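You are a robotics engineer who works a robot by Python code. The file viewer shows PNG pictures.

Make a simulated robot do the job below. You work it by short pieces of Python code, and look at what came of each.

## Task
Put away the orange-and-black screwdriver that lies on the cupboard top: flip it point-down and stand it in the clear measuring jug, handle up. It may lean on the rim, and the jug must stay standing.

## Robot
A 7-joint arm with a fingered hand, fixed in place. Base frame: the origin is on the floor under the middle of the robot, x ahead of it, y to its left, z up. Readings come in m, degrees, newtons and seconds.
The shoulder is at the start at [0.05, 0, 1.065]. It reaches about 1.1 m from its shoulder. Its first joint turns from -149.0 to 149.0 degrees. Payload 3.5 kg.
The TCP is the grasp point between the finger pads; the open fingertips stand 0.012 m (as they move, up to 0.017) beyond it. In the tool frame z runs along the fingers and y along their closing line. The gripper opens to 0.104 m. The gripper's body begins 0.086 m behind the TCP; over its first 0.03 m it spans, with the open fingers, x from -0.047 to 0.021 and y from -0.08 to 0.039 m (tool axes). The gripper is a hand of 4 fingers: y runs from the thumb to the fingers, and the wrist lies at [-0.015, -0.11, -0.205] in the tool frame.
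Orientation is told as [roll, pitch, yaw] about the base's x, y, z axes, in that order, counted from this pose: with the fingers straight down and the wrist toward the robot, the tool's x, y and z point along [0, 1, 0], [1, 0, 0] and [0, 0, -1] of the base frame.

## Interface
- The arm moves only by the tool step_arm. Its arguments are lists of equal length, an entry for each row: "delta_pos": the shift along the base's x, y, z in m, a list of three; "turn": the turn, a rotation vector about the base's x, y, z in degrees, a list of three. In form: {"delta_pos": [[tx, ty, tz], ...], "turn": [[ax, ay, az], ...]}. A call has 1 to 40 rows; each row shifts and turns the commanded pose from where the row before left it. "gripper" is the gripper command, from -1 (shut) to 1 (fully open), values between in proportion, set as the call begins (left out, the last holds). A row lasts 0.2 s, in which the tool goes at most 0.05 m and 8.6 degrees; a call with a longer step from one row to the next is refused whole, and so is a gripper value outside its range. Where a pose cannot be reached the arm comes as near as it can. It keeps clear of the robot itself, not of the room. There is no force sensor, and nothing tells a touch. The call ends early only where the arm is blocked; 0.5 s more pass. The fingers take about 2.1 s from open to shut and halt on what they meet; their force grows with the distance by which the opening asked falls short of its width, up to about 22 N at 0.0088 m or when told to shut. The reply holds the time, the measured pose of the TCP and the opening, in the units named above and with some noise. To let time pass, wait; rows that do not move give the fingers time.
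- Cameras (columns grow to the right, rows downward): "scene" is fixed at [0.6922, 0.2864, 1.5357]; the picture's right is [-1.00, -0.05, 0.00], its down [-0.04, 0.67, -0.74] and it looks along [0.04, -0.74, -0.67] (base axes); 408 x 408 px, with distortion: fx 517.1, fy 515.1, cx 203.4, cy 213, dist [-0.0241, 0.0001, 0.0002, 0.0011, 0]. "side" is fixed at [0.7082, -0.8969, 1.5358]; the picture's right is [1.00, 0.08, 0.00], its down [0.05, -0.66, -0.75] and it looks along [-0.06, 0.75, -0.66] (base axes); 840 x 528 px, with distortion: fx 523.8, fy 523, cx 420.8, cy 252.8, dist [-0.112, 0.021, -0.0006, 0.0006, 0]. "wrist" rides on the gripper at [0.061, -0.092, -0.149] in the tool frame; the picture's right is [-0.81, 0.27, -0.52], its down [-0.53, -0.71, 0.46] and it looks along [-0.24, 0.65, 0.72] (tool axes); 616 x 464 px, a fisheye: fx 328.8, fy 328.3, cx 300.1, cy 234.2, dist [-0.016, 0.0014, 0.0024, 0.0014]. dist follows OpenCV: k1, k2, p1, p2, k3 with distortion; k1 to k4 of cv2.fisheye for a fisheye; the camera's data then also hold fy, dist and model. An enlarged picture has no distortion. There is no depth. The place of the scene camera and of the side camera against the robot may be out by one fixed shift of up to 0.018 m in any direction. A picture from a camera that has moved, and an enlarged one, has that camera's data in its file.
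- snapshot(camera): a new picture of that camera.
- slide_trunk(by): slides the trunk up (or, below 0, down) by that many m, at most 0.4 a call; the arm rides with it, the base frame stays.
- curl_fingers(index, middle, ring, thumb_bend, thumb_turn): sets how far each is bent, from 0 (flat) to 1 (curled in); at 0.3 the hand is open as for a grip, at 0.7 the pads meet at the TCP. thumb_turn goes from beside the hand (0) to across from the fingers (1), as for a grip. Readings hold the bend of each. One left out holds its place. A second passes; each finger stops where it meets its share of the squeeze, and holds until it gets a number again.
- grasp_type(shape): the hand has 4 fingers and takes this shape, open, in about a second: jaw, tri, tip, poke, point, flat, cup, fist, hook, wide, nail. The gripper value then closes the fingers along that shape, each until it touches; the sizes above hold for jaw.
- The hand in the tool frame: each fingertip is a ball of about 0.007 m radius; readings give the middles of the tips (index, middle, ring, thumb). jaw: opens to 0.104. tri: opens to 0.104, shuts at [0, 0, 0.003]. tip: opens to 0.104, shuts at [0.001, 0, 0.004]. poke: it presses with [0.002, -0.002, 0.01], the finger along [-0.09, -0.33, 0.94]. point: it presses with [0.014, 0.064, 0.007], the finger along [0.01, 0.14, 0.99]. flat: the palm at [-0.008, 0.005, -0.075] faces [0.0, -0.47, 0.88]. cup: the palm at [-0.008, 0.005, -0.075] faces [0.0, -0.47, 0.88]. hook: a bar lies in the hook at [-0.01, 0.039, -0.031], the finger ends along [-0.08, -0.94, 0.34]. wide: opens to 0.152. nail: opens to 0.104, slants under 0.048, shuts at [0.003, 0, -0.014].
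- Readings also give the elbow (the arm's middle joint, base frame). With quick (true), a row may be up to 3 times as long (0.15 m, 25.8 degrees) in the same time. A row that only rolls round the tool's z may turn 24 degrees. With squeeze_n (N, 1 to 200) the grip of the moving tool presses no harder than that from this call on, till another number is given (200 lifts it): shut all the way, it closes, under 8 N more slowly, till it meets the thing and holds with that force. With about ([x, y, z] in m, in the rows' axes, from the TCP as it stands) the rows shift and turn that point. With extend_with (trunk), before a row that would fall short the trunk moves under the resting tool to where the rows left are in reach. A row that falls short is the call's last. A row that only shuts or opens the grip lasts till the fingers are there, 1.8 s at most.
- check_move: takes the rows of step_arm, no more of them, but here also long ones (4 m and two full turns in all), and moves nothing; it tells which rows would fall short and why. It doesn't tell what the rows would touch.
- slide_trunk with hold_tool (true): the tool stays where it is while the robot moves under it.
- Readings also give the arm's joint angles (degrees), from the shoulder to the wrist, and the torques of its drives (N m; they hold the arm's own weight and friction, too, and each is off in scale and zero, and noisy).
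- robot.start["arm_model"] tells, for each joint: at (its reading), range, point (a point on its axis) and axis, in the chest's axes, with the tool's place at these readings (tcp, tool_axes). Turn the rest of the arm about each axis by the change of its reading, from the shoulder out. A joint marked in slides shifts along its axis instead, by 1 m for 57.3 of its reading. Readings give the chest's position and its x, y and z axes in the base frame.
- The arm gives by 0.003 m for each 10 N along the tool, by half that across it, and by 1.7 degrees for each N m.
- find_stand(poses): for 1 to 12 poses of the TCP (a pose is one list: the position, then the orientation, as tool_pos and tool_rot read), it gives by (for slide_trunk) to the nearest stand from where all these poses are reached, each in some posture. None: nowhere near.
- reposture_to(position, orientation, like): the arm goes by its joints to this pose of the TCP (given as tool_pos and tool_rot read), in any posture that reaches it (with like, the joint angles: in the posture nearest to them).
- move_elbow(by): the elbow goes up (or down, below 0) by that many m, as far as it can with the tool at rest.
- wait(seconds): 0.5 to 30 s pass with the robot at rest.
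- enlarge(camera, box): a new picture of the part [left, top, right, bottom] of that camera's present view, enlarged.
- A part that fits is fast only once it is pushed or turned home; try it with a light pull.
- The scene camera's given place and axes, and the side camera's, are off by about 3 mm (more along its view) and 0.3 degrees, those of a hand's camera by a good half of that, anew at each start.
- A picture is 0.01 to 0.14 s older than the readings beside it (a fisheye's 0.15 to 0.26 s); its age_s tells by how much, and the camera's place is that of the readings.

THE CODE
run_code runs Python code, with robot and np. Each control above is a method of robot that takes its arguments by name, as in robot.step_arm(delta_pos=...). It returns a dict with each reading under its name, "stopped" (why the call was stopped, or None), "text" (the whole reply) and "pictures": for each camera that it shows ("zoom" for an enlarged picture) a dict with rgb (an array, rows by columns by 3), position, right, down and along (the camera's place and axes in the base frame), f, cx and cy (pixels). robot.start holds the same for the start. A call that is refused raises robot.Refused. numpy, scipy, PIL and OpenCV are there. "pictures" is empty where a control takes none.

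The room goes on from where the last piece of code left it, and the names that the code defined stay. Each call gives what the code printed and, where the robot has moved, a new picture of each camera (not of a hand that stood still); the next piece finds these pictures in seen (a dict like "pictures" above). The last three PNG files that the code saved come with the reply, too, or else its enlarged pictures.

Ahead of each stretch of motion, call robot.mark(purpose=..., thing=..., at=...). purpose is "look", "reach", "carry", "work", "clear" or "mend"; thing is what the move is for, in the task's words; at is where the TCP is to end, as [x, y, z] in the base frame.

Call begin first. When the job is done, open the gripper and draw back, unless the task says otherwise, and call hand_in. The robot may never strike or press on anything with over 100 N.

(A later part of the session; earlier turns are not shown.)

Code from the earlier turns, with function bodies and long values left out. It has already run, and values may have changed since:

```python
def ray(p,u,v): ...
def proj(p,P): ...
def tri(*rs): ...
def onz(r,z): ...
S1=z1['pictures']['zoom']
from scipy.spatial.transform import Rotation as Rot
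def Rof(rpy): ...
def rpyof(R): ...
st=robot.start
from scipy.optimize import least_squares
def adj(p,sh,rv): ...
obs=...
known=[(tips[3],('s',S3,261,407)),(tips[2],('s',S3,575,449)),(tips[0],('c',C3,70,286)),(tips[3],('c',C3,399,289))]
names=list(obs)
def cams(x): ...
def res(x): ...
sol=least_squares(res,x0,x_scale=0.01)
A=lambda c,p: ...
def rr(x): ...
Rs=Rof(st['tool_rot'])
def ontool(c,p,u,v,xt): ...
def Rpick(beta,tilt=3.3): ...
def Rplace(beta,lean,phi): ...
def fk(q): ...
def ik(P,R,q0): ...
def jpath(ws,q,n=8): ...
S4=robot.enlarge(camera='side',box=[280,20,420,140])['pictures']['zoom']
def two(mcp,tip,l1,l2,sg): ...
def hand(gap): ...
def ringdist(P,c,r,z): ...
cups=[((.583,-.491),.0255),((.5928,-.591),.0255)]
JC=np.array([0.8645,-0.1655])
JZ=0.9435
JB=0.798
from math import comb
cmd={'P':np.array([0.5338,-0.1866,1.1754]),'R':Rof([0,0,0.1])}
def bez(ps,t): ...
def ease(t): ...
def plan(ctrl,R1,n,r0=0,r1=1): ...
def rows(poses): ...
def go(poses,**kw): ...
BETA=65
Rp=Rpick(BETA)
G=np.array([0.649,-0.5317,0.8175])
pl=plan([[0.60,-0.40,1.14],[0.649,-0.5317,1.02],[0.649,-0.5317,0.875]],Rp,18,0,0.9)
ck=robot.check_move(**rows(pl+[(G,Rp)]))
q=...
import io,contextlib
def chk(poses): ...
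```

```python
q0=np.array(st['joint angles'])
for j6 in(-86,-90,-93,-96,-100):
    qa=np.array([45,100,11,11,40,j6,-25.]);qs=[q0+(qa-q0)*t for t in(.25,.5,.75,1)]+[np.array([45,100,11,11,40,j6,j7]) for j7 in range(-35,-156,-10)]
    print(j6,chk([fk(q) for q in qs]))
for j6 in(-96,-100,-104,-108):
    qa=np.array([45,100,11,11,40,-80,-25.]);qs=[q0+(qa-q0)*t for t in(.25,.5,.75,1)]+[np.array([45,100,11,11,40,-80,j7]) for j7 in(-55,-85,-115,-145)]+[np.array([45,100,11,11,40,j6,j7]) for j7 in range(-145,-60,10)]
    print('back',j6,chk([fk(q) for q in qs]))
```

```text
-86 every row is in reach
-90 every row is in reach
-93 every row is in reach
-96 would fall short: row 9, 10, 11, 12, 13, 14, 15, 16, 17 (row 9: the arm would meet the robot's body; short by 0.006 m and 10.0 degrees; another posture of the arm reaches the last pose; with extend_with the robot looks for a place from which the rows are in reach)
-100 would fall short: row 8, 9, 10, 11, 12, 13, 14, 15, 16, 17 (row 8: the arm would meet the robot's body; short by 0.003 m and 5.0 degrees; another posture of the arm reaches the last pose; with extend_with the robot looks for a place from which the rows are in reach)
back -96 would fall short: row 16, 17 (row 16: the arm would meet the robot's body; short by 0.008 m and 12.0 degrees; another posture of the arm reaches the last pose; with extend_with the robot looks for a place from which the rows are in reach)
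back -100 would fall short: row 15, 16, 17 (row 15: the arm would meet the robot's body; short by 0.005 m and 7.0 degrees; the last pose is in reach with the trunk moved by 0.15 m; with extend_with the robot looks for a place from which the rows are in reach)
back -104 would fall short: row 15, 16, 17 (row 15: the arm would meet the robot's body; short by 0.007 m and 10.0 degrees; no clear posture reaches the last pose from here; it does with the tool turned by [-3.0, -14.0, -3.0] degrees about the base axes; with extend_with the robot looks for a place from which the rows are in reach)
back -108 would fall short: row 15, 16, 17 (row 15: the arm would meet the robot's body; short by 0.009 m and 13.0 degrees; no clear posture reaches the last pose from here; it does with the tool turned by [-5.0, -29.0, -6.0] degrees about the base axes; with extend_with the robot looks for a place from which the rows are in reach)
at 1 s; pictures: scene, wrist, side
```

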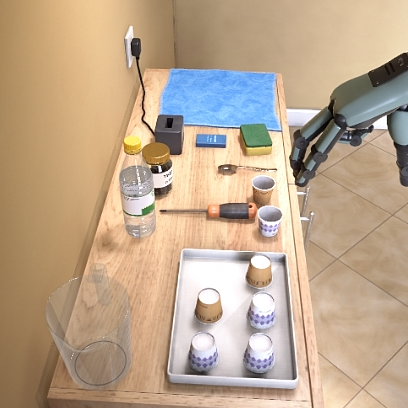

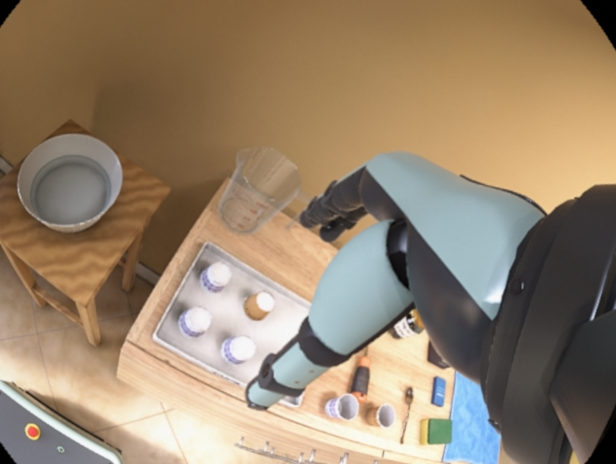

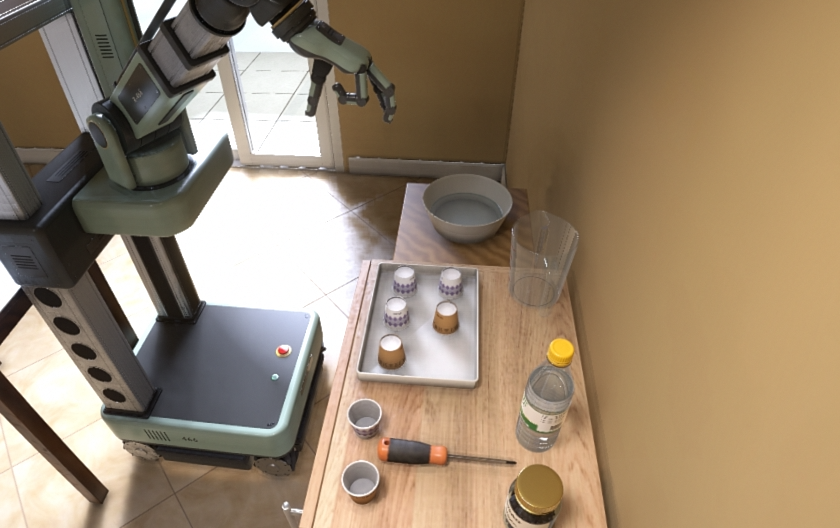

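```python
def bow(poses,axis,deg,t0,t1):
    n=len(poses);out=[];a=np.array(axis,float);a/=np.linalg.norm(a)
    for i,(p,r_) in enumerate(poses):
        s=np.clip(((i+1)/n-t0)/(t1-t0),0,1)
        out.append((p,Rot.from_rotvec(a*np.radians(deg)*np.sin(np.pi*s)**2).as_matrix()@r_))
    return out
def j6axis(q):
    q2=np.array(q,float);q2[5]+=1;return Rot.from_matrix(fk(q2)[1]@fk(q)[1].T).as_rotvec()/np.radians(1)
ax=j6axis([45,108,8,8,40,-94,-75]);print(ax)
pl=bow(plan([[0.60,-0.40,1.10],[0.649,-0.5317,0.99],[0.649,-0.5317,0.875]],Rp,19,0,0.95),ax,8,-0.1,1.0)
q=q0
for p,r_ in pl:
    q=ik(p,r_,q);print(p.round(3),q.round(1))
rows(pl);print(chk(pl+[(G,Rp)]))
Rq=Rplace(BETA,10,85);tipt=Rp.T@(np.array([.8125,-.5319,.804])-G);TQ=np.array([*JC,JB])-Rq@tipt;print('TQ',TQ,tipt)
save=dict(cmd);cmd['P'],cmd['R']=G,Rp
carry=bow(plan([[0.649,-0.532,1.04],[0.62,-0.50,1.10],[0.72,-0.2,1.17],TQ+[0,0,0.18]],Rq,28,0.12,1),j6axis([40,102,11,11,50,-95,-75]),14,0.1,1.0)
rows(carry);q=ik(G,Rp,q)
for p,r_ in carry:
    q=ik(p,r_,q);tp=p+r_@tipt
    seg=p+np.linspace(0,1,20)[:,None]*(tp-p)
    db=np.min(np.hypot(np.maximum(np.hypot(seg[:,0]-.8432,seg[:,1]+.4795)-.034,0),np.maximum(seg[:,2]-1.016,0)))
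    dj=np.min(np.hypot(np.maximum(np.hypot(seg[:,0]-.8243,seg[:,1]+.61)-.04,0),np.maximum(seg[:,2]-.907,0)))
    print(p.round(3),'tip',tp.round(3),q.round(0),round(db,3),round(dj,3))
cmd.update(save)
print(chk(pl[1::2]+[(G,Rp)]+carry+[(TQ,Rq)]))
```

```text
[-0.40161706 -0.68200499 -0.61120613]
[ 0.538 -0.199  1.171] [ 29.7 125.8   3.7   3.7  17.8 -91.2 -25.1]
[ 0.543 -0.218  1.164] [ 31.8 124.2   3.8   3.8  20.1 -89.4 -29.7]
[ 0.551 -0.242  1.154] [ 34.4 122.1   4.    4.   23.  -87.5 -35.8]
[ 0.56  -0.27   1.142] [ 37.1 119.6   4.4   4.4  26.5 -85.7 -43.2]
[ 0.57  -0.301  1.128] [ 39.8 116.7   4.8   4.8  30.3 -84.3 -51.6]
[ 0.581 -0.334  1.111] [ 42.3 113.7   5.4   5.4  34.  -83.6 -60.7]
[ 0.591 -0.366  1.093] [ 44.5 110.7   6.1   6.1  37.5 -83.7 -70.1]
[ 0.602 -0.397  1.073] [ 46.4 107.8   6.8   6.8  40.4 -84.7 -79.6]
[ 0.612 -0.426  1.051] [ 47.9 105.1   7.6   7.6  42.6 -86.5 -88.7]
[ 0.621 -0.452  1.029] [ 49.  102.6   8.5   8.5  44.1 -88.8 -97.4]
[ 0.628 -0.474  1.006] [  49.8  100.4    9.3    9.3   44.8  -91.6 -105.5]
[ 0.635 -0.492  0.984] [  50.3   98.4   10.1   10.1   44.9  -94.5 -113. ]
[ 0.64  -0.507  0.962] [  50.5   96.6   10.7   10.7   44.4  -97.4 -119.8]
[ 0.644 -0.517  0.941] [  50.6   95.    11.3   11.3   43.5 -100.1 -125.9]
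[ 0.646 -0.524  0.922] [  50.5   93.7   11.8   11.8   42.5 -102.4 -131.2]
[ 0.648 -0.529  0.906] [  50.4   92.5   12.1   12.1   41.4 -104.3 -135.5]
[ 0.649 -0.531  0.892] [  50.2   91.6   12.4   12.4   40.4 -105.6 -138.9]
[ 0.649 -0.532  0.882] [  50.1   90.9   12.5   12.5   39.8 -106.3 -141.1]
[ 0.649 -0.532  0.875] [  50.1   90.4   12.5   12.5   39.6 -106.1 -141.5]
max step 0.0387 7.13
every row is in reach
TQ [ 0.86683239 -0.14113535  0.96022042] [-0.14692159 -0.0002      0.07299688]
max step 0.0341 6.47
[ 0.649 -0.532  0.828] tip [ 0.812 -0.532  0.814] [  50.   87.   13.   13.   39. -104. -144.] 0.027 0.039
[ 0.649 -0.532  0.842] tip [ 0.812 -0.532  0.829] [  50.   88.   13.   13.   39. -104. -143.] 0.027 0.039
[ 0.649 -0.531  0.86 ] tip [ 0.812 -0.531  0.847] [  50.   89.   13.   13.   39. -105. -142.] 0.026 0.04
[ 0.648 -0.53   0.881] tip [ 0.812 -0.533  0.866] [  50.   91.   12.   12.   40. -106. -140.] 0.028 0.038
[ 0.648 -0.528  0.903] tip [ 0.811 -0.536  0.887] [  50.   92.   12.   12.   41. -107. -137.] 0.031 0.035
[ 0.647 -0.526  0.926] tip [ 0.81  -0.541  0.908] [  50.   94.   12.   12.   42. -107. -133.] 0.036 0.031
[ 0.647 -0.521  0.95 ] tip [ 0.808 -0.545  0.928] [  50.   95.   12.   12.   44. -107. -128.] 0.041 0.034
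[ 0.647 -0.514  0.973] tip [ 0.805 -0.549  0.948] [  50.   97.   12.   12.   46. -107. -122.] 0.045 0.048
[ 0.647 -0.505  0.995] tip [ 0.802 -0.55   0.966] [  50.   98.   12.   12.   48. -107. -116.] 0.048 0.064
[ 0.649 -0.493  1.017] tip [ 0.799 -0.549  0.982] [  50.   99.   12.   12.   50. -106. -110.] 0.049 0.08
[ 0.651 -0.478  1.037] tip [ 0.796 -0.544  0.996] [  50.  101.   11.   11.   52. -104. -103.] 0.046 0.094
[ 0.656 -0.459  1.055] tip [ 0.793 -0.535  1.007] [  49.  102.   11.   11.   54. -103.  -95.] 0.041 0.108
[ 0.662 -0.437  1.072] tip [ 0.791 -0.52   1.015] [  48.  103.   11.   11.   56. -101.  -88.] 0.032 0.121
[ 0.669 -0.413  1.087] tip [ 0.79  -0.501  1.02 ] [ 47. 104.  10.  10.  57. -99. -80.] 0.023 0.135
[ 0.679 -0.386  1.101] tip [ 0.791 -0.477  1.023] [ 45. 104.  10.  10.  58. -96. -72.] 0.02 0.151
[ 0.691 -0.357  1.112] tip [ 0.793 -0.449  1.023] [ 44. 105.  10.  10.  59. -94. -64.] 0.026 0.17
[ 0.705 -0.327  1.122] tip [ 0.797 -0.418  1.021] [ 41. 106.  10.  10.  60. -91. -57.] 0.043 0.192
[ 0.72  -0.298  1.13 ] tip [ 0.802 -0.385  1.018] [ 39. 106.   9.   9.  60. -89. -49.] 0.069 0.217
[ 0.737 -0.27   1.137] tip [ 0.808 -0.351  1.013] [ 37. 106.   9.   9.  60. -87. -42.] 0.099 0.244
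[ 0.754 -0.243  1.141] tip [ 0.815 -0.317  1.008] [ 34. 106.   9.   9.  60. -85. -35.] 0.131 0.272
[ 0.772 -0.219  1.145] tip [ 0.822 -0.286  1.003] [ 32. 106.   9.   9.  60. -83. -28.] 0.161 0.3
[ 0.79  -0.198  1.146] tip [ 0.829 -0.257  0.998] [ 30. 105.  10.  10.  59. -81. -22.] 0.189 0.326
[ 0.807 -0.181  1.147] tip [ 0.837 -0.232  0.993] [ 29. 105.  10.  10.  59. -80. -16.] 0.214 0.35
[ 0.823 -0.167  1.146] tip [ 0.844 -0.21   0.989] [ 27. 105.  10.  10.  58. -79. -11.] 0.235 0.369
[ 0.838 -0.157  1.145] tip [ 0.85  -0.193  0.985] [ 26. 104.  10.  10.  58. -78.  -7.] 0.252 0.386
[ 0.85  -0.149  1.143] tip [ 0.856 -0.18   0.982] [ 25. 104.  11.  11.  58. -77.  -4.] 0.266 0.398
[ 0.86  -0.144  1.142] tip [ 0.861 -0.171  0.98 ] [ 24. 104.  11.  11.  57. -77.  -1.] 0.275 0.407
[ 0.867 -0.141  1.14 ] tip [ 0.864 -0.165  0.978] [ 24. 103.  11.  11.  57. -76.   0.] 0.281 0.412
would fall short: row 23, 24, 25, 26, 27, 28, 29, 30, 31, 32, 33, 34, 35, 36, 37, 38, 39 (row 23: the arm would meet the robot's body; short by 0.024 m and 5.0 degrees; another posture of the arm reaches the last pose; with extend_with the robot looks for a place from which the rows are in reach)
at 1 s; pictures: scene, wrist, side
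```

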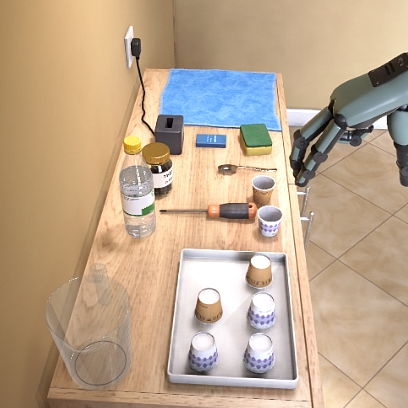

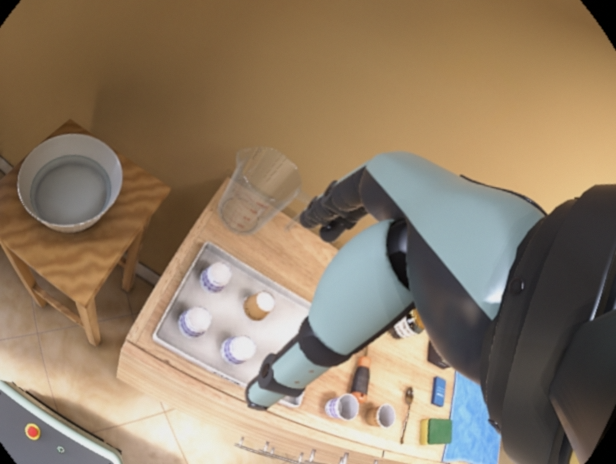

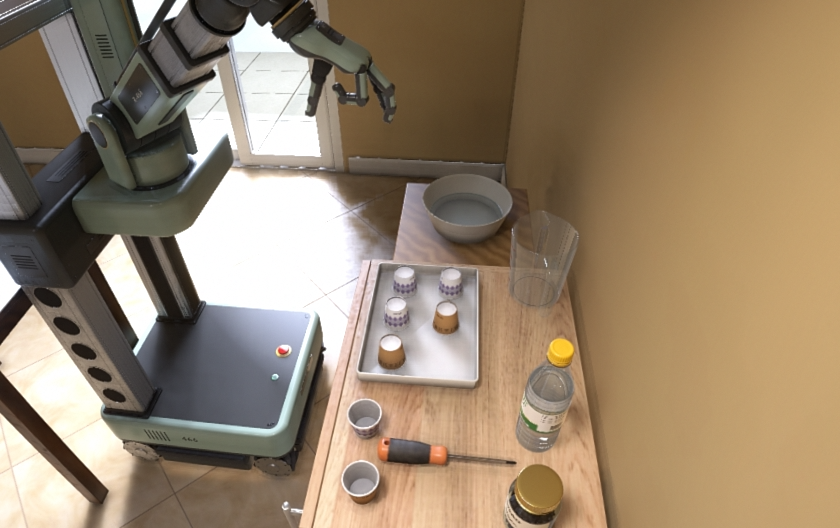

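```python
qG=ik(G,Rp,np.array([50,86.5,12.6,12.6,39,-103,-144.]))
def evalc(carry,tipt,q,verbose=False):
    w=0;b=1;jz=1;jd=1
    for p,r_ in carry:
        q=ik(p,r_,q);tp=p+r_@tipt
        seg=p+np.linspace(0,1,20)[:,None]*(tp-p)
        db=np.min(np.hypot(np.maximum(np.hypot(seg[:,0]-.8432,seg[:,1]+.4795)-.034,0),np.maximum(seg[:,2]-1.016,0)))
        dg=np.min(np.hypot(np.maximum(np.hypot(seg[:,0]-.862,seg[:,1]+.185)-.085,0),np.maximum(seg[:,2]-.945,0)))
        dj=np.min(np.hypot(np.maximum(np.hypot(seg[:,0]-.8243,seg[:,1]+.61)-.04,0),np.maximum(seg[:,2]-.907,0)))
        if -98<q[6]<-53:w=min(w,q[5])
        if p[2]>0.93:b=min(b,db)
        jz=min(jz,dg);jd=min(jd,dj)
        if verbose:print(p.round(3),'tip',tp.round(3),q.round(0),round(db,3),round(dj,3),round(dg,3))
    return np.round([w,b,jz,jd],3)
def mkcarry(c1,c2,r0,bw,end,Rq,n=30):
    return bow(plan([[cmd['P'][0],-0.532,1.0],c1,c2,end],Rq,n,r0,1),j6axis([35,102,9,9,50,-90,-75]),bw,r0-0.1,1.0)
cmd['P'],cmd['R']=G,Rp
for c1 in([0.52,-0.50,1.03],[0.55,-0.45,1.05]):
  for r0 in(0.25,0.35):
    for bw in(0,8,14):
        print(c1,r0,bw,evalc(mkcarry(c1,[0.68,-0.17,1.15],r0,bw,TQ+[0,0,0.18],Rq),tipt,qG))
cmd.update(save)
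```

```text
[0.52, -0.5, 1.03] 0.25 0 [-1.12643e+02  2.90000e-02  3.30000e-02  3.90000e-02]
[0.52, -0.5, 1.03] 0.25 8 [-1.06203e+02  3.10000e-02  3.30000e-02  3.90000e-02]
[0.52, -0.5, 1.03] 0.25 14 [-1.01235e+02  3.20000e-02  3.30000e-02  3.90000e-02]
[0.52, -0.5, 1.03] 0.35 0 [-1.11011e+02  2.80000e-02  3.30000e-02  3.90000e-02]
[0.52, -0.5, 1.03] 0.35 8 [-1.04364e+02  2.80000e-02  3.30000e-02  3.90000e-02]
[0.52, -0.5, 1.03] 0.35 14 [-9.9224e+01  2.8000e-02  3.3000e-02  3.9000e-02]
[0.55, -0.45, 1.05] 0.25 0 [-1.11787e+02  2.10000e-02  3.30000e-02  3.90000e-02]
[0.55, -0.45, 1.05] 0.25 8 [-1.05298e+02  2.30000e-02  3.30000e-02  3.90000e-02]
[0.55, -0.45, 1.05] 0.25 14 [-1.00288e+02  2.40000e-02  3.30000e-02  3.90000e-02]
[0.55, -0.45, 1.05] 0.35 0 [-1.10144e+02  1.80000e-02  3.30000e-02  3.90000e-02]
[0.55, -0.45, 1.05] 0.35 8 [-1.03459e+02  1.80000e-02  3.30000e-02  3.90000e-02]
[0.55, -0.45, 1.05] 0.35 14 [-9.8287e+01  1.9000e-02  3.3000e-02  3.9000e-02]
at 1 s; pictures: none, as the robot has not moved
```

```python
np.set_printoptions(suppress=True,linewidth=160)
from scipy.optimize import minimize
def clear(p,r_,tipt):
    tp=p+r_@tipt;seg=p+np.linspace(0,1,12)[:,None]*(tp-p)
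    f=lambda cx,cy,rad,top:np.min(np.hypot(np.maximum(np.hypot(seg[:,0]-cx,seg[:,1]-cy)-rad,0),np.maximum(seg[:,2]-top,0)))
    return f(.8432,-.4795,.034,1.016),f(.8243,-.61,.04,.907),f(.862,-.185,.085,.945),tp
def optcarry(qa,qb,tipt,x0=None):
    def ctr(x):
        c=x.reshape(3,6);c=np.insert(c,3,c[:,2],axis=1);return [qa,*c,qb]
    ts=np.linspace(0,1,22)
    def f(x):
        cs=ctr(x);Q=[bez(cs,t) for t in ts];F=[fk(q) for q in Q];r=[]
        P=np.array([a for a,b in F]);r+=list(np.diff(P,axis=0).ravel()*10)+list(np.diff(P,2,axis=0).ravel()*30)
        for (a,b),(c,d) in zip(F[:-1],F[1:]):r+=list(Rot.from_matrix(d@b.T).as_rotvec()*3)
        d0=P[1]-P[0];r+=[d0[0]*60,d0[1]*60]
        for t,q,(p,R) in zip(ts,Q,F):
            db,dj,dg,tp=clear(p,R,tipt);need=min(0.028+t*0.15,0.055)
            wz=np.clip((q[6]+112)/14,0,1)*np.clip((-42-q[6])/12,0,1)
            r+=[max(need-db,0)*100,max(need-dj,0)*100,max(0.03-dg,0)*100,max(-q[5]-88-(1-wz)*22,0)*0.3,max(tp[0]-0.89,0)*100,max(0.87+min(t,.3)*.2-tp[2],0)*50]
        return r
    if x0 is None:x0=np.array([np.delete(qa+(qb-qa)*t,3) for t in(.25,.5,.75)]).ravel()
    s=least_squares(f,x0,max_nfev=40);return ctr(s.x),s.x
qa=ik(G+[0,0,0.075],Rp,qG);qb=ik(TQ+[0,0,0.18],Rq,np.array([24,103,11,11,57,-76,0.]))
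cs,xs=optcarry(qa,qb,tipt)
carry=[(G+[0,0,h],Rp) for h in(0.008,0.025,0.048,0.075)]+[fk(bez(cs,t)) for t in np.linspace(0,1,23)[1:]]
print(evalc(carry,tipt,qG,True))
print(chk(pl[1::2]+[(G,Rp)]+carry+[(TQ,Rq)]))
```

```text
[ 0.649 -0.532  0.826] tip [ 0.812 -0.532  0.812] [  50.   87.   13.   13.   39. -104. -144.] 0.027 0.039 0.265
[ 0.649 -0.532  0.842] tip [ 0.812 -0.532  0.829] [  50.   88.   13.   13.   39. -104. -143.] 0.027 0.039 0.265
[ 0.649 -0.532  0.866] tip [ 0.812 -0.532  0.852] [  50.   90.   13.   13.   40. -106. -142.] 0.027 0.039 0.265
[ 0.649 -0.532  0.892] tip [ 0.812 -0.532  0.879] [  50.   92.   13.   13.   40. -107. -141.] 0.027 0.039 0.265
[ 0.647 -0.525  0.913] tip [ 0.811 -0.539  0.912] [  50.   93.   12.   12.   41. -102. -139.] 0.034 0.033 0.273
[ 0.644 -0.515  0.932] tip [ 0.805 -0.545  0.937] [  51.   94.   11.   11.   43.  -98. -136.] 0.042 0.041 0.279
[ 0.64  -0.502  0.949] tip [ 0.797 -0.55   0.955] [  50.   96.   10.   10.   45.  -94. -130.] 0.05 0.055 0.283
[ 0.638 -0.487  0.964] tip [ 0.789 -0.551  0.966] [  50.   97.   10.   10.   46.  -92. -122.] 0.056 0.066 0.281
[ 0.637 -0.469  0.977] tip [ 0.78  -0.549  0.971] [  50.   98.    9.    9.   48.  -91. -114.] 0.06 0.074 0.274
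[ 0.637 -0.449  0.99 ] tip [ 0.771 -0.542  0.972] [  49.   98.    9.    9.   49.  -89. -105.] 0.062 0.079 0.263
[ 0.64  -0.428  1.002] tip [ 0.764 -0.531  0.969] [ 48.  99.   9.   9.  51. -89. -96.] 0.061 0.086 0.249
[ 0.645 -0.407  1.013] tip [ 0.758 -0.515  0.965] [ 47. 100.   8.   8.  52. -88. -87.] 0.058 0.095 0.234
[ 0.652 -0.385  1.025] tip [ 0.755 -0.496  0.961] [ 46. 100.   8.   8.  54. -87. -78.] 0.056 0.108 0.218
[ 0.661 -0.365  1.036] tip [ 0.754 -0.474  0.957] [ 45. 101.   8.   8.  55. -86. -70.] 0.055 0.123 0.2
[ 0.673 -0.344  1.047] tip [ 0.757 -0.451  0.955] [ 43. 101.   8.   8.  56. -85. -63.] 0.057 0.141 0.182
[ 0.685 -0.325  1.058] tip [ 0.762 -0.427  0.955] [ 42. 102.   8.   8.  57. -84. -56.] 0.063 0.161 0.163
[ 0.7   -0.306  1.068] tip [ 0.77  -0.403  0.956] [ 40. 102.   8.   8.  57. -83. -50.] 0.072 0.181 0.142
[ 0.716 -0.287  1.078] tip [ 0.78  -0.38   0.959] [ 38. 102.   8.   8.  58. -82. -45.] 0.084 0.201 0.121
[ 0.734 -0.269  1.088] tip [ 0.793 -0.356  0.962] [ 37. 103.   8.   8.  58. -80. -40.] 0.099 0.223 0.098
[ 0.752 -0.251  1.097] tip [ 0.807 -0.333  0.966] [ 35. 103.   9.   9.  58. -79. -36.] 0.117 0.244 0.076
[ 0.771 -0.233  1.106] tip [ 0.821 -0.31   0.97 ] [ 33. 103.   9.   9.  58. -78. -32.] 0.137 0.267 0.053
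[ 0.79  -0.215  1.114] tip [ 0.836 -0.286  0.973] [ 31. 103.   9.   9.  58. -76. -27.] 0.159 0.291 0.034
[ 0.81  -0.197  1.121] tip [ 0.849 -0.261  0.975] [ 29. 104.   9.   9.  58. -75. -22.] 0.185 0.317 0.03
[ 0.829 -0.179  1.128] tip [ 0.859 -0.233  0.976] [ 27. 104.  10.  10.  58. -75. -16.] 0.213 0.346 0.031
[ 0.848 -0.16   1.135] tip [ 0.865 -0.201  0.977] [ 26. 104.  10.  10.  57. -75.  -9.] 0.245 0.377 0.032
[ 0.867 -0.141  1.14 ] tip [ 0.864 -0.165  0.978] [ 24. 103.  11.  11.  57. -76.   0.] 0.281 0.412 0.033
[-88.526   0.042   0.03    0.033]
every row is in reach
at 1 s; pictures: scene, wrist, side
```

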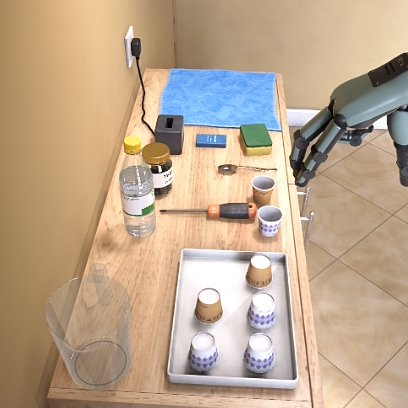

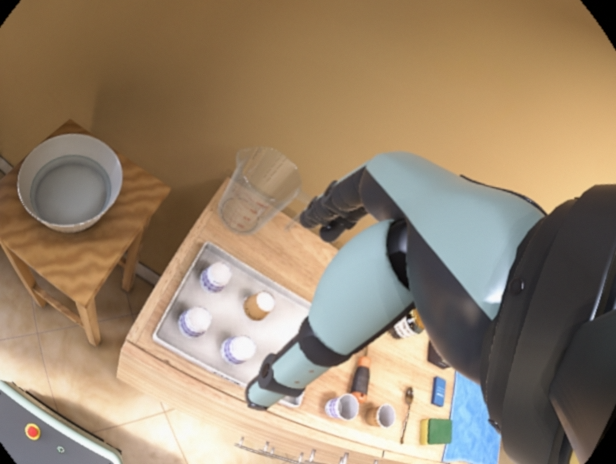

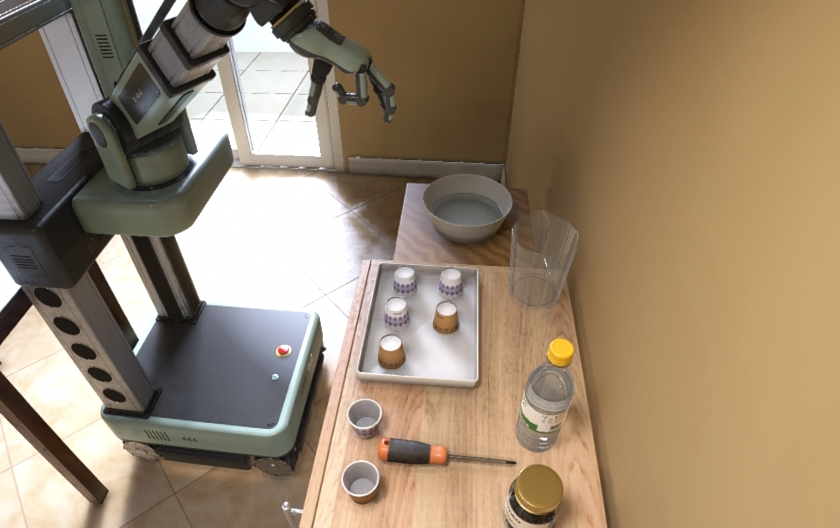

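```python
robot.mark(purpose='reach',thing='orange-and-black screwdriver',at=G.tolist())
r=go(pl,gripper=0.15)
S5=robot.enlarge(camera='side',box=[320,340,530,510])['pictures']['zoom']
C5=robot.enlarge(camera='scene',box=[170,130,300,260])['pictures']['zoom']
W5=robot.enlarge(camera='wrist',box=[150,150,450,450])['pictures']['zoom']
```

```text
max step 0.0387 7.13
time: 5.8
tool_pos: [0.6496, -0.5323, 0.8748]
tool_rot: [-21.8, 0.2, 89.7]
finger_gap: 0.0603
shape: tri
bend: [0.47, 0.47, 0.95, 0.47, 1.0]
fingertips: [[0.008, 0.0374, 0.0042], [-0.0093, 0.0368, 0.0046], [-0.025, -0.0072, -0.0552], [-0.0001, -0.0386, 0.0027]]
joint angles: [50.1, 90.4, 12.5, 12.5, 39.5, -105.9, -141.3]
joint torques: [-1.24, 20.15, 0.24, -2.3, 0.68, -0.5, 0.08]
elbow: [0.5212, -0.5633, 1.0714]
joints allow a turn about the tool's z of: [300.0, -30.0]
trunk travel left (down, up): [-0.55, 0.16]
chest position: [-0.0002, -0.0018, 1.0641]
chest axes: [[1.0, 0.0, 0.0004], [0.0, 1.0, 0.0006], [-0.0004, -0.0006, 1.0]]
cmd [ 0.649  -0.5317  0.875 ] [-21.7   0.   90. ] stopped None
at 6 s; pictures: scene, wrist, side, 039_zoom.png, 040_zoom.png, 041_zoom.png
```

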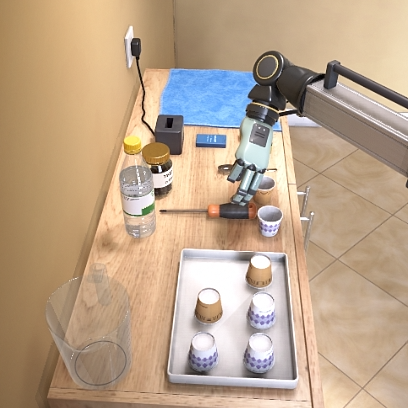

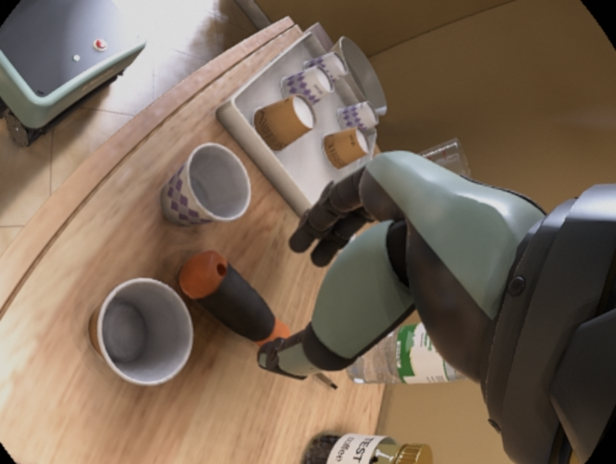

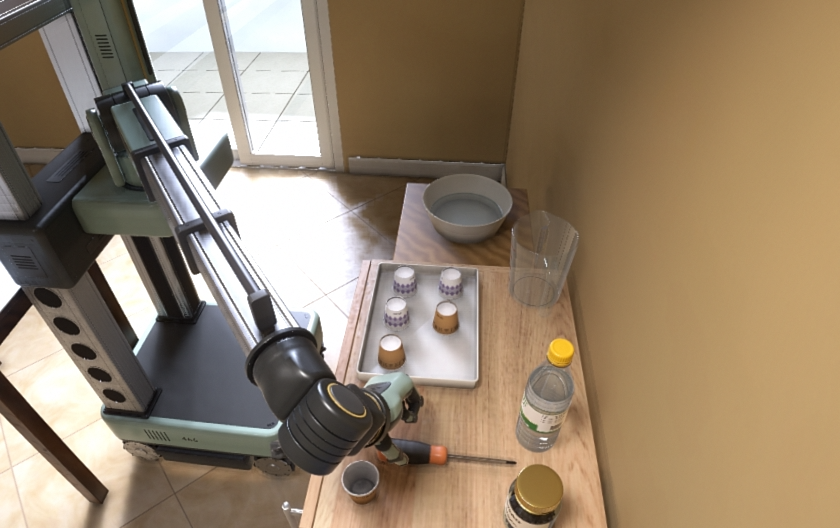

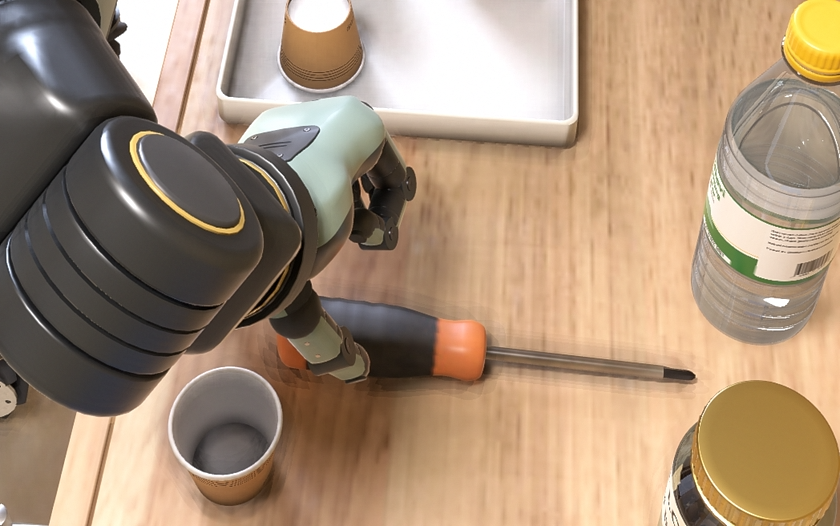

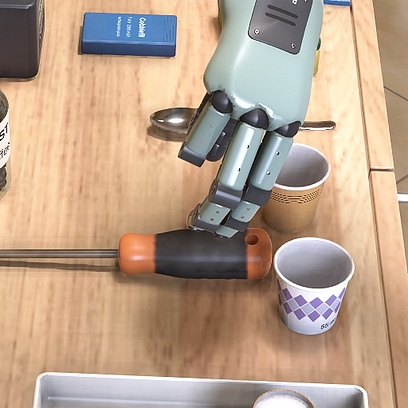

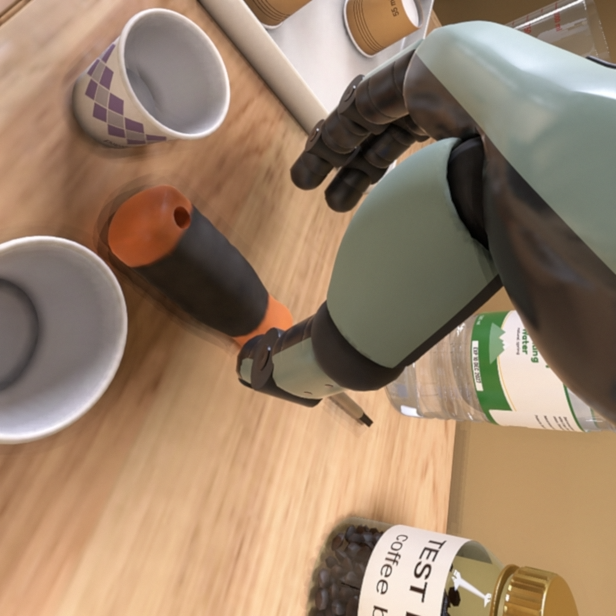

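```python
for nm,P,uv in [('hole',[0.6208,-0.528,0.8301],(182,217)),('tip',[0.8121,-0.5319,0.8039],(371,425)),('cupP',[0.5829,-0.491,0.8434],(174,73))]:
    o,d=ray(W5,*uv);v=np.array(P)-o;print(nm,(d*(v@d)-v).round(4),proj(W5,P))
tp=np.array(r['tool_pos'])+np.array(r['fingertips'])@Rof(r['tool_rot']).T;print(tp.round(4),proj(W5,tp))
obs['hole'].append(('v',W5,182,217));obs['tip'].append(('v',W5,371,425));obs['cupP'].append(('v',W5,174,73))
def cams(x):
    t=x[:3];M=Rof(r['tool_rot'])@Rs.T
    return {'s':(t+x[3:6],x[6:9]),'c':(t+x[9:12],x[12:15]),'w':(x[15:18],x[18:21]),'v':(M@x[15:18],M@x[18:21])}
known+= [(tp[0],('v',W5,308,173)),(tp[1],('v',W5,342,195))]
sol=least_squares(res,sol.x,x_scale=0.01);cm=cams(sol.x);print(cm,sol.cost)
for i,n in enumerate(names):print(n,sol.x[21+3*i:24+3*i].round(4))
print(sol.fun[21:].round(1))
```

```text
hole [-0.      0.0031  0.0019] [[175.42937183 224.3271052 ]]
tip [0.0001 0.0026 0.0015] [[367.89153614 429.30558414]]
cupP [-0.0014  0.0022  0.0016] [[171.309803    80.69835622]]
[[ 0.6439 -0.4949  0.8678]
 [ 0.6601 -0.4956  0.8739]
 [ 0.6523 -0.5393  0.9354]
 [ 0.6505 -0.5709  0.8725]] [[309.87948758 179.07915839]
 [343.05538985 202.5709777 ]
 [471.92928278 267.35954142]
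 [266.70074829 371.37116203]]
{'s': (array([-0.01067161, -0.00203719, -0.00326259]), array([ 0.00215047, -0.00200996,  0.00049941])), 'c': (array([-0.0122792 , -0.00475571, -0.00537435]), array([-0.00239595,  0.00611111, -0.00189582])), 'w': (array([-0.00135997, -0.00069452, -0.00046328]), array([ 0.00033197, -0.00134539,  0.00054916])), 'v': (array([ 0.00080755, -0.00136603, -0.00016836]), array([0.0010475 , 0.00032766, 0.00100858]))} 9.668908594040701
tip [ 0.8105 -0.531   0.8065]
root [ 0.7088 -0.5309  0.8117]
hole [ 0.6203 -0.5269  0.8328]
cupP [ 0.5823 -0.4901  0.8453]
cupB [ 0.5923 -0.59    0.8453]
jugbase [ 0.8634 -0.1663  0.7986]
spoonend [ 0.5539 -0.6938  0.8049]
[ 0.5 -0.1  0.7 -0.1 -0.2 -0.  -0.2 -0.  -0.4 -0.   0.7 -0.6  0.1 -0.1  0.5 -0.1 -1.  -0.2 -0.5  0.2  0.   0.3 -0.1 -0.   0.4  0.2 -0.1 -0.  -0.1  0.2  0.1
 -0.1  0.   0.3  0.5 -0.1 -0.1 -0.5 -0.1 -0.3 -0.2  0.1 -0.5 -0.5  0.   0.6 -0.7  1.1  0.2 -0.9  0.6  1.   0.3  1.5]
at 6 s; pictures: none, as the robot has not moved
```

```python
G=np.array([0.6485,-0.5298,0.8178])
robot.mark(purpose='reach',thing='orange-and-black screwdriver',at=G.tolist())
r=go(plan([G],Rp,5))
C6=robot.enlarge(camera='scene',box=[195,160,295,260])['pictures']['zoom']
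W6=robot.enlarge(camera='wrist',box=[150,150,450,450])['pictures']['zoom']
```

```text
max step 0.0156 0.0
time: 7.3
tool_pos: [0.6503, -0.5291, 0.8172]
tool_rot: [-21.8, 0.2, 89.7]
finger_gap: 0.0603
shape: tri
bend: [0.47, 0.47, 0.95, 0.47, 1.0]
fingertips: [[0.008, 0.0374, 0.0042], [-0.0093, 0.0368, 0.0046], [-0.025, -0.0072, -0.0552], [-0.0001, -0.0386, 0.0027]]
joint angles: [49.9, 86.6, 12.5, 12.5, 39.0, -102.7, -143.7]
joint torques: [-0.05, 18.78, -2.2, -4.15, 0.61, -0.46, 0.01]
elbow: [0.5209, -0.5612, 1.0213]
joints allow a turn about the tool's z of: [300.0, -30.0]
trunk travel left (down, up): [-0.55, 0.16]
chest position: [-0.0002, -0.0018, 1.0641]
chest axes: [[1.0, 0.0, 0.0003], [0.0, 1.0, 0.0005], [-0.0003, -0.0005, 1.0]]
cmd [ 0.6485 -0.5298  0.8178] [-21.7   0.   90. ] stopped None
at 7 s; pictures: scene, wrist, side, 044_zoom.png, 045_zoom.png
```

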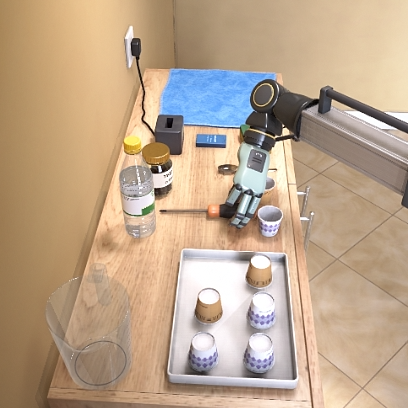

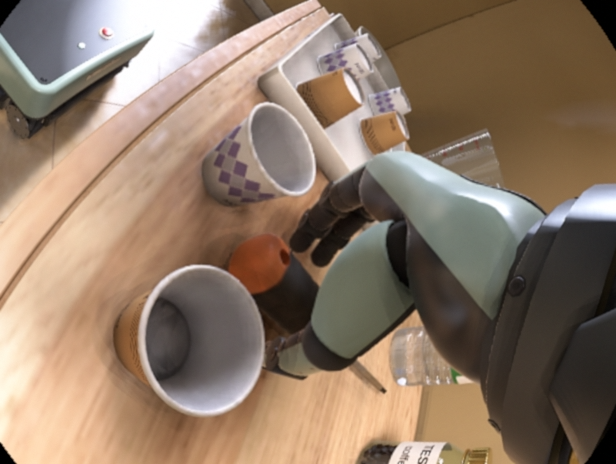

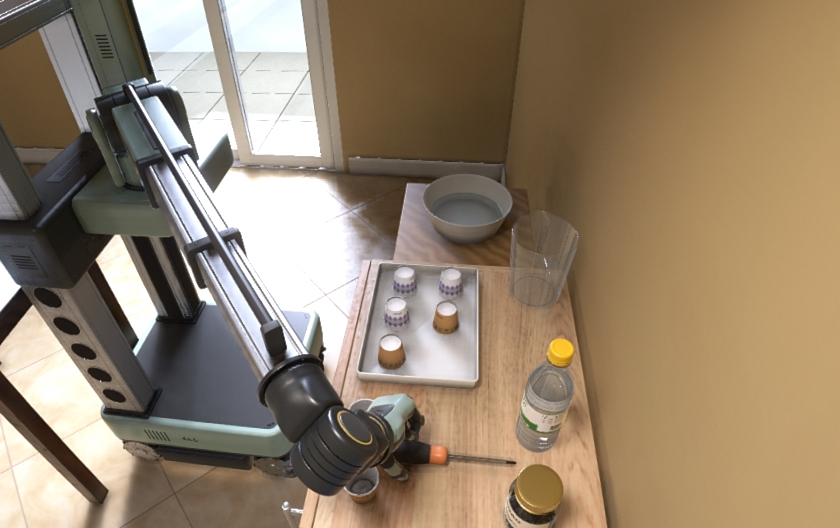

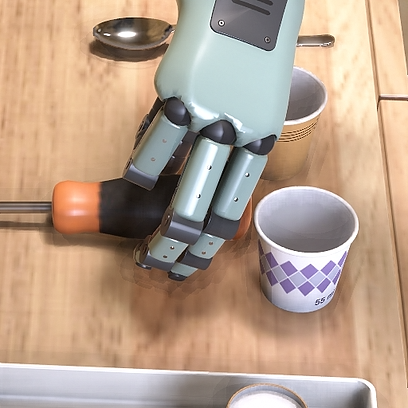

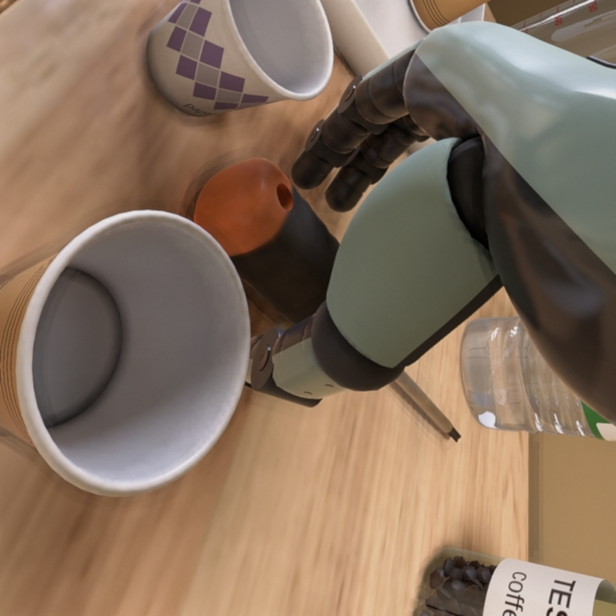

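```python
print('hole',tri(ray(W5,182,217),ray(W6,285,196)),'tip',tri(ray(W5,371,425),ray(W6,459,440),ray(A('s',S1),713,306)))
r=robot.step_arm(delta_pos=[[0,0,0]],turn=[[0,0,0]],gripper=-1);print(r['text'])
C7=robot.enlarge(camera='scene',box=[150,150,295,260])['pictures']['zoom']
S7=robot.enlarge(camera='side',box=[330,380,540,520])['pictures']['zoom']
W7=robot.enlarge(camera='wrist',box=[150,150,450,450])['pictures']['zoom']
```

```text
hole (array([ 0.6238, -0.521 ,  0.826 ]), [0.0002, 0.0002]) tip (array([ 0.8106, -0.5298,  0.8053]), [0.0009, 0.0007, 0.0006])
time: 9.2
tool_pos: [0.6503, -0.5293, 0.8169]
tool_rot: [-21.8, 0.2, 89.7]
finger_gap: 0.0258
shape: tri
bend: [0.62, 0.61, 0.97, 0.59, 1.0]
fingertips: [[0.0069, 0.0174, 0.0037], [-0.0082, 0.0189, 0.0036], [-0.0254, -0.0071, -0.0579], [0.0011, -0.0224, 0.003]]
joint angles: [49.9, 86.6, 12.5, 12.5, 38.9, -102.7, -143.6]
joint torques: [-1.05, 19.26, -2.2, -3.81, 0.63, -0.58, 0.03]
elbow: [0.5209, -0.5612, 1.0213]
joints allow a turn about the tool's z of: [300.0, -30.0]
trunk travel left (down, up): [-0.55, 0.16]
chest position: [-0.0001, -0.0018, 1.064]
chest axes: [[1.0, 0.0, 0.0003], [0.0, 1.0, 0.0006], [-0.0003, -0.0006, 1.0]]
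at 9 s; pictures: scene, wrist, side, 048_zoom.png, 049_zoom.png, 050_zoom.png
```

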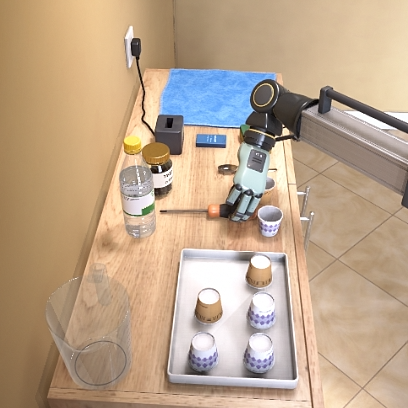

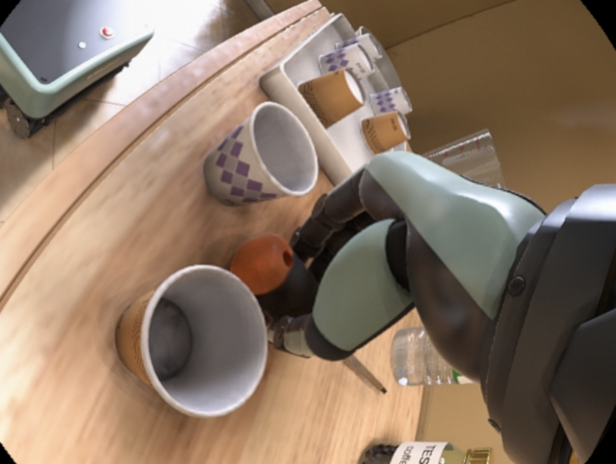

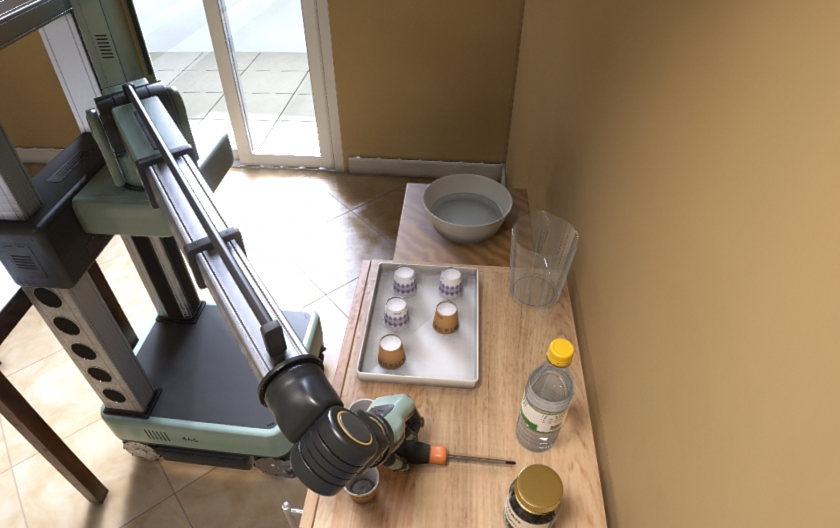

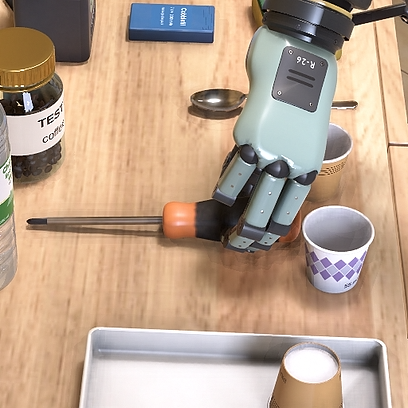

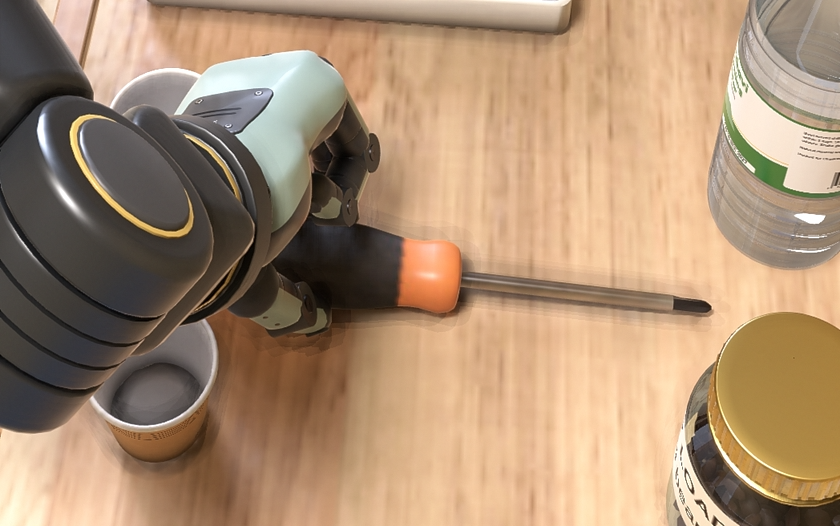

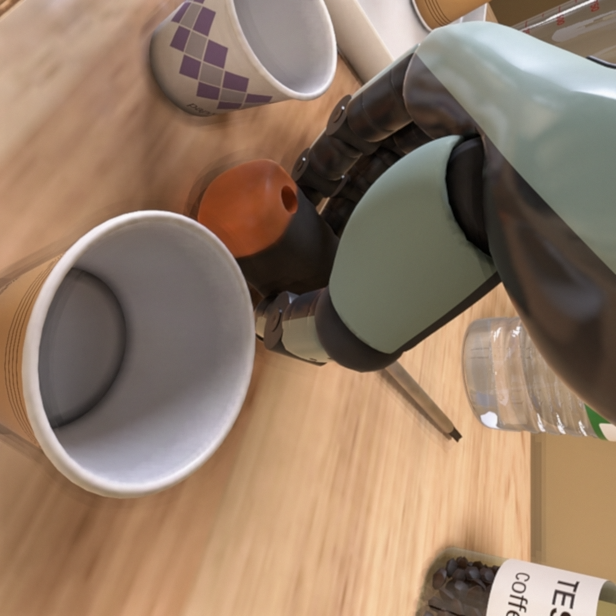

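```python
robot.mark(purpose='carry',thing='orange-and-black screwdriver',at=TQ.round(3).tolist())
r=go(plan([G+[0,0,0.075]],Rp,6))
C8=robot.enlarge(camera='scene',box=[150,130,295,240])['pictures']['zoom']
S8=robot.enlarge(camera='side',box=[330,360,540,500])['pictures']['zoom']
W8=robot.enlarge(camera='wrist',box=[150,150,450,450])['pictures']['zoom']
```

```text
max step 0.0167 0.0
time: 11.1
tool_pos: [0.6499, -0.5288, 0.8938]
tool_rot: [-21.7, 0.2, 89.7]
finger_gap: 0.0238
shape: tri
bend: [0.62, 0.61, 1.0, 0.59, 1.0]
fingertips: [[0.0084, 0.0183, 0.0041], [-0.0084, 0.019, 0.0041], [-0.0253, -0.0058, -0.0652], [0.0011, -0.0224, 0.003]]
joint angles: [49.9, 91.8, 12.5, 12.5, 39.8, -106.8, -140.2]
joint torques: [-1.11, 19.73, 0.61, -1.61, 0.76, -0.58, 0.07]
elbow: [0.5239, -0.5612, 1.0895]
joints allow a turn about the tool's z of: [300.0, -30.0]
trunk travel left (down, up): [-0.55, 0.16]
chest position: [-0.0001, -0.0018, 1.0641]
chest axes: [[1.0, 0.0, 0.0003], [0.0, 1.0, 0.0006], [-0.0003, -0.0006, 1.0]]
cmd [ 0.6485 -0.5298  0.8928] [-21.7   0.   90. ] stopped None
at 11 s; pictures: scene, wrist, side, 053_zoom.png, 054_zoom.png, 055_zoom.png
```

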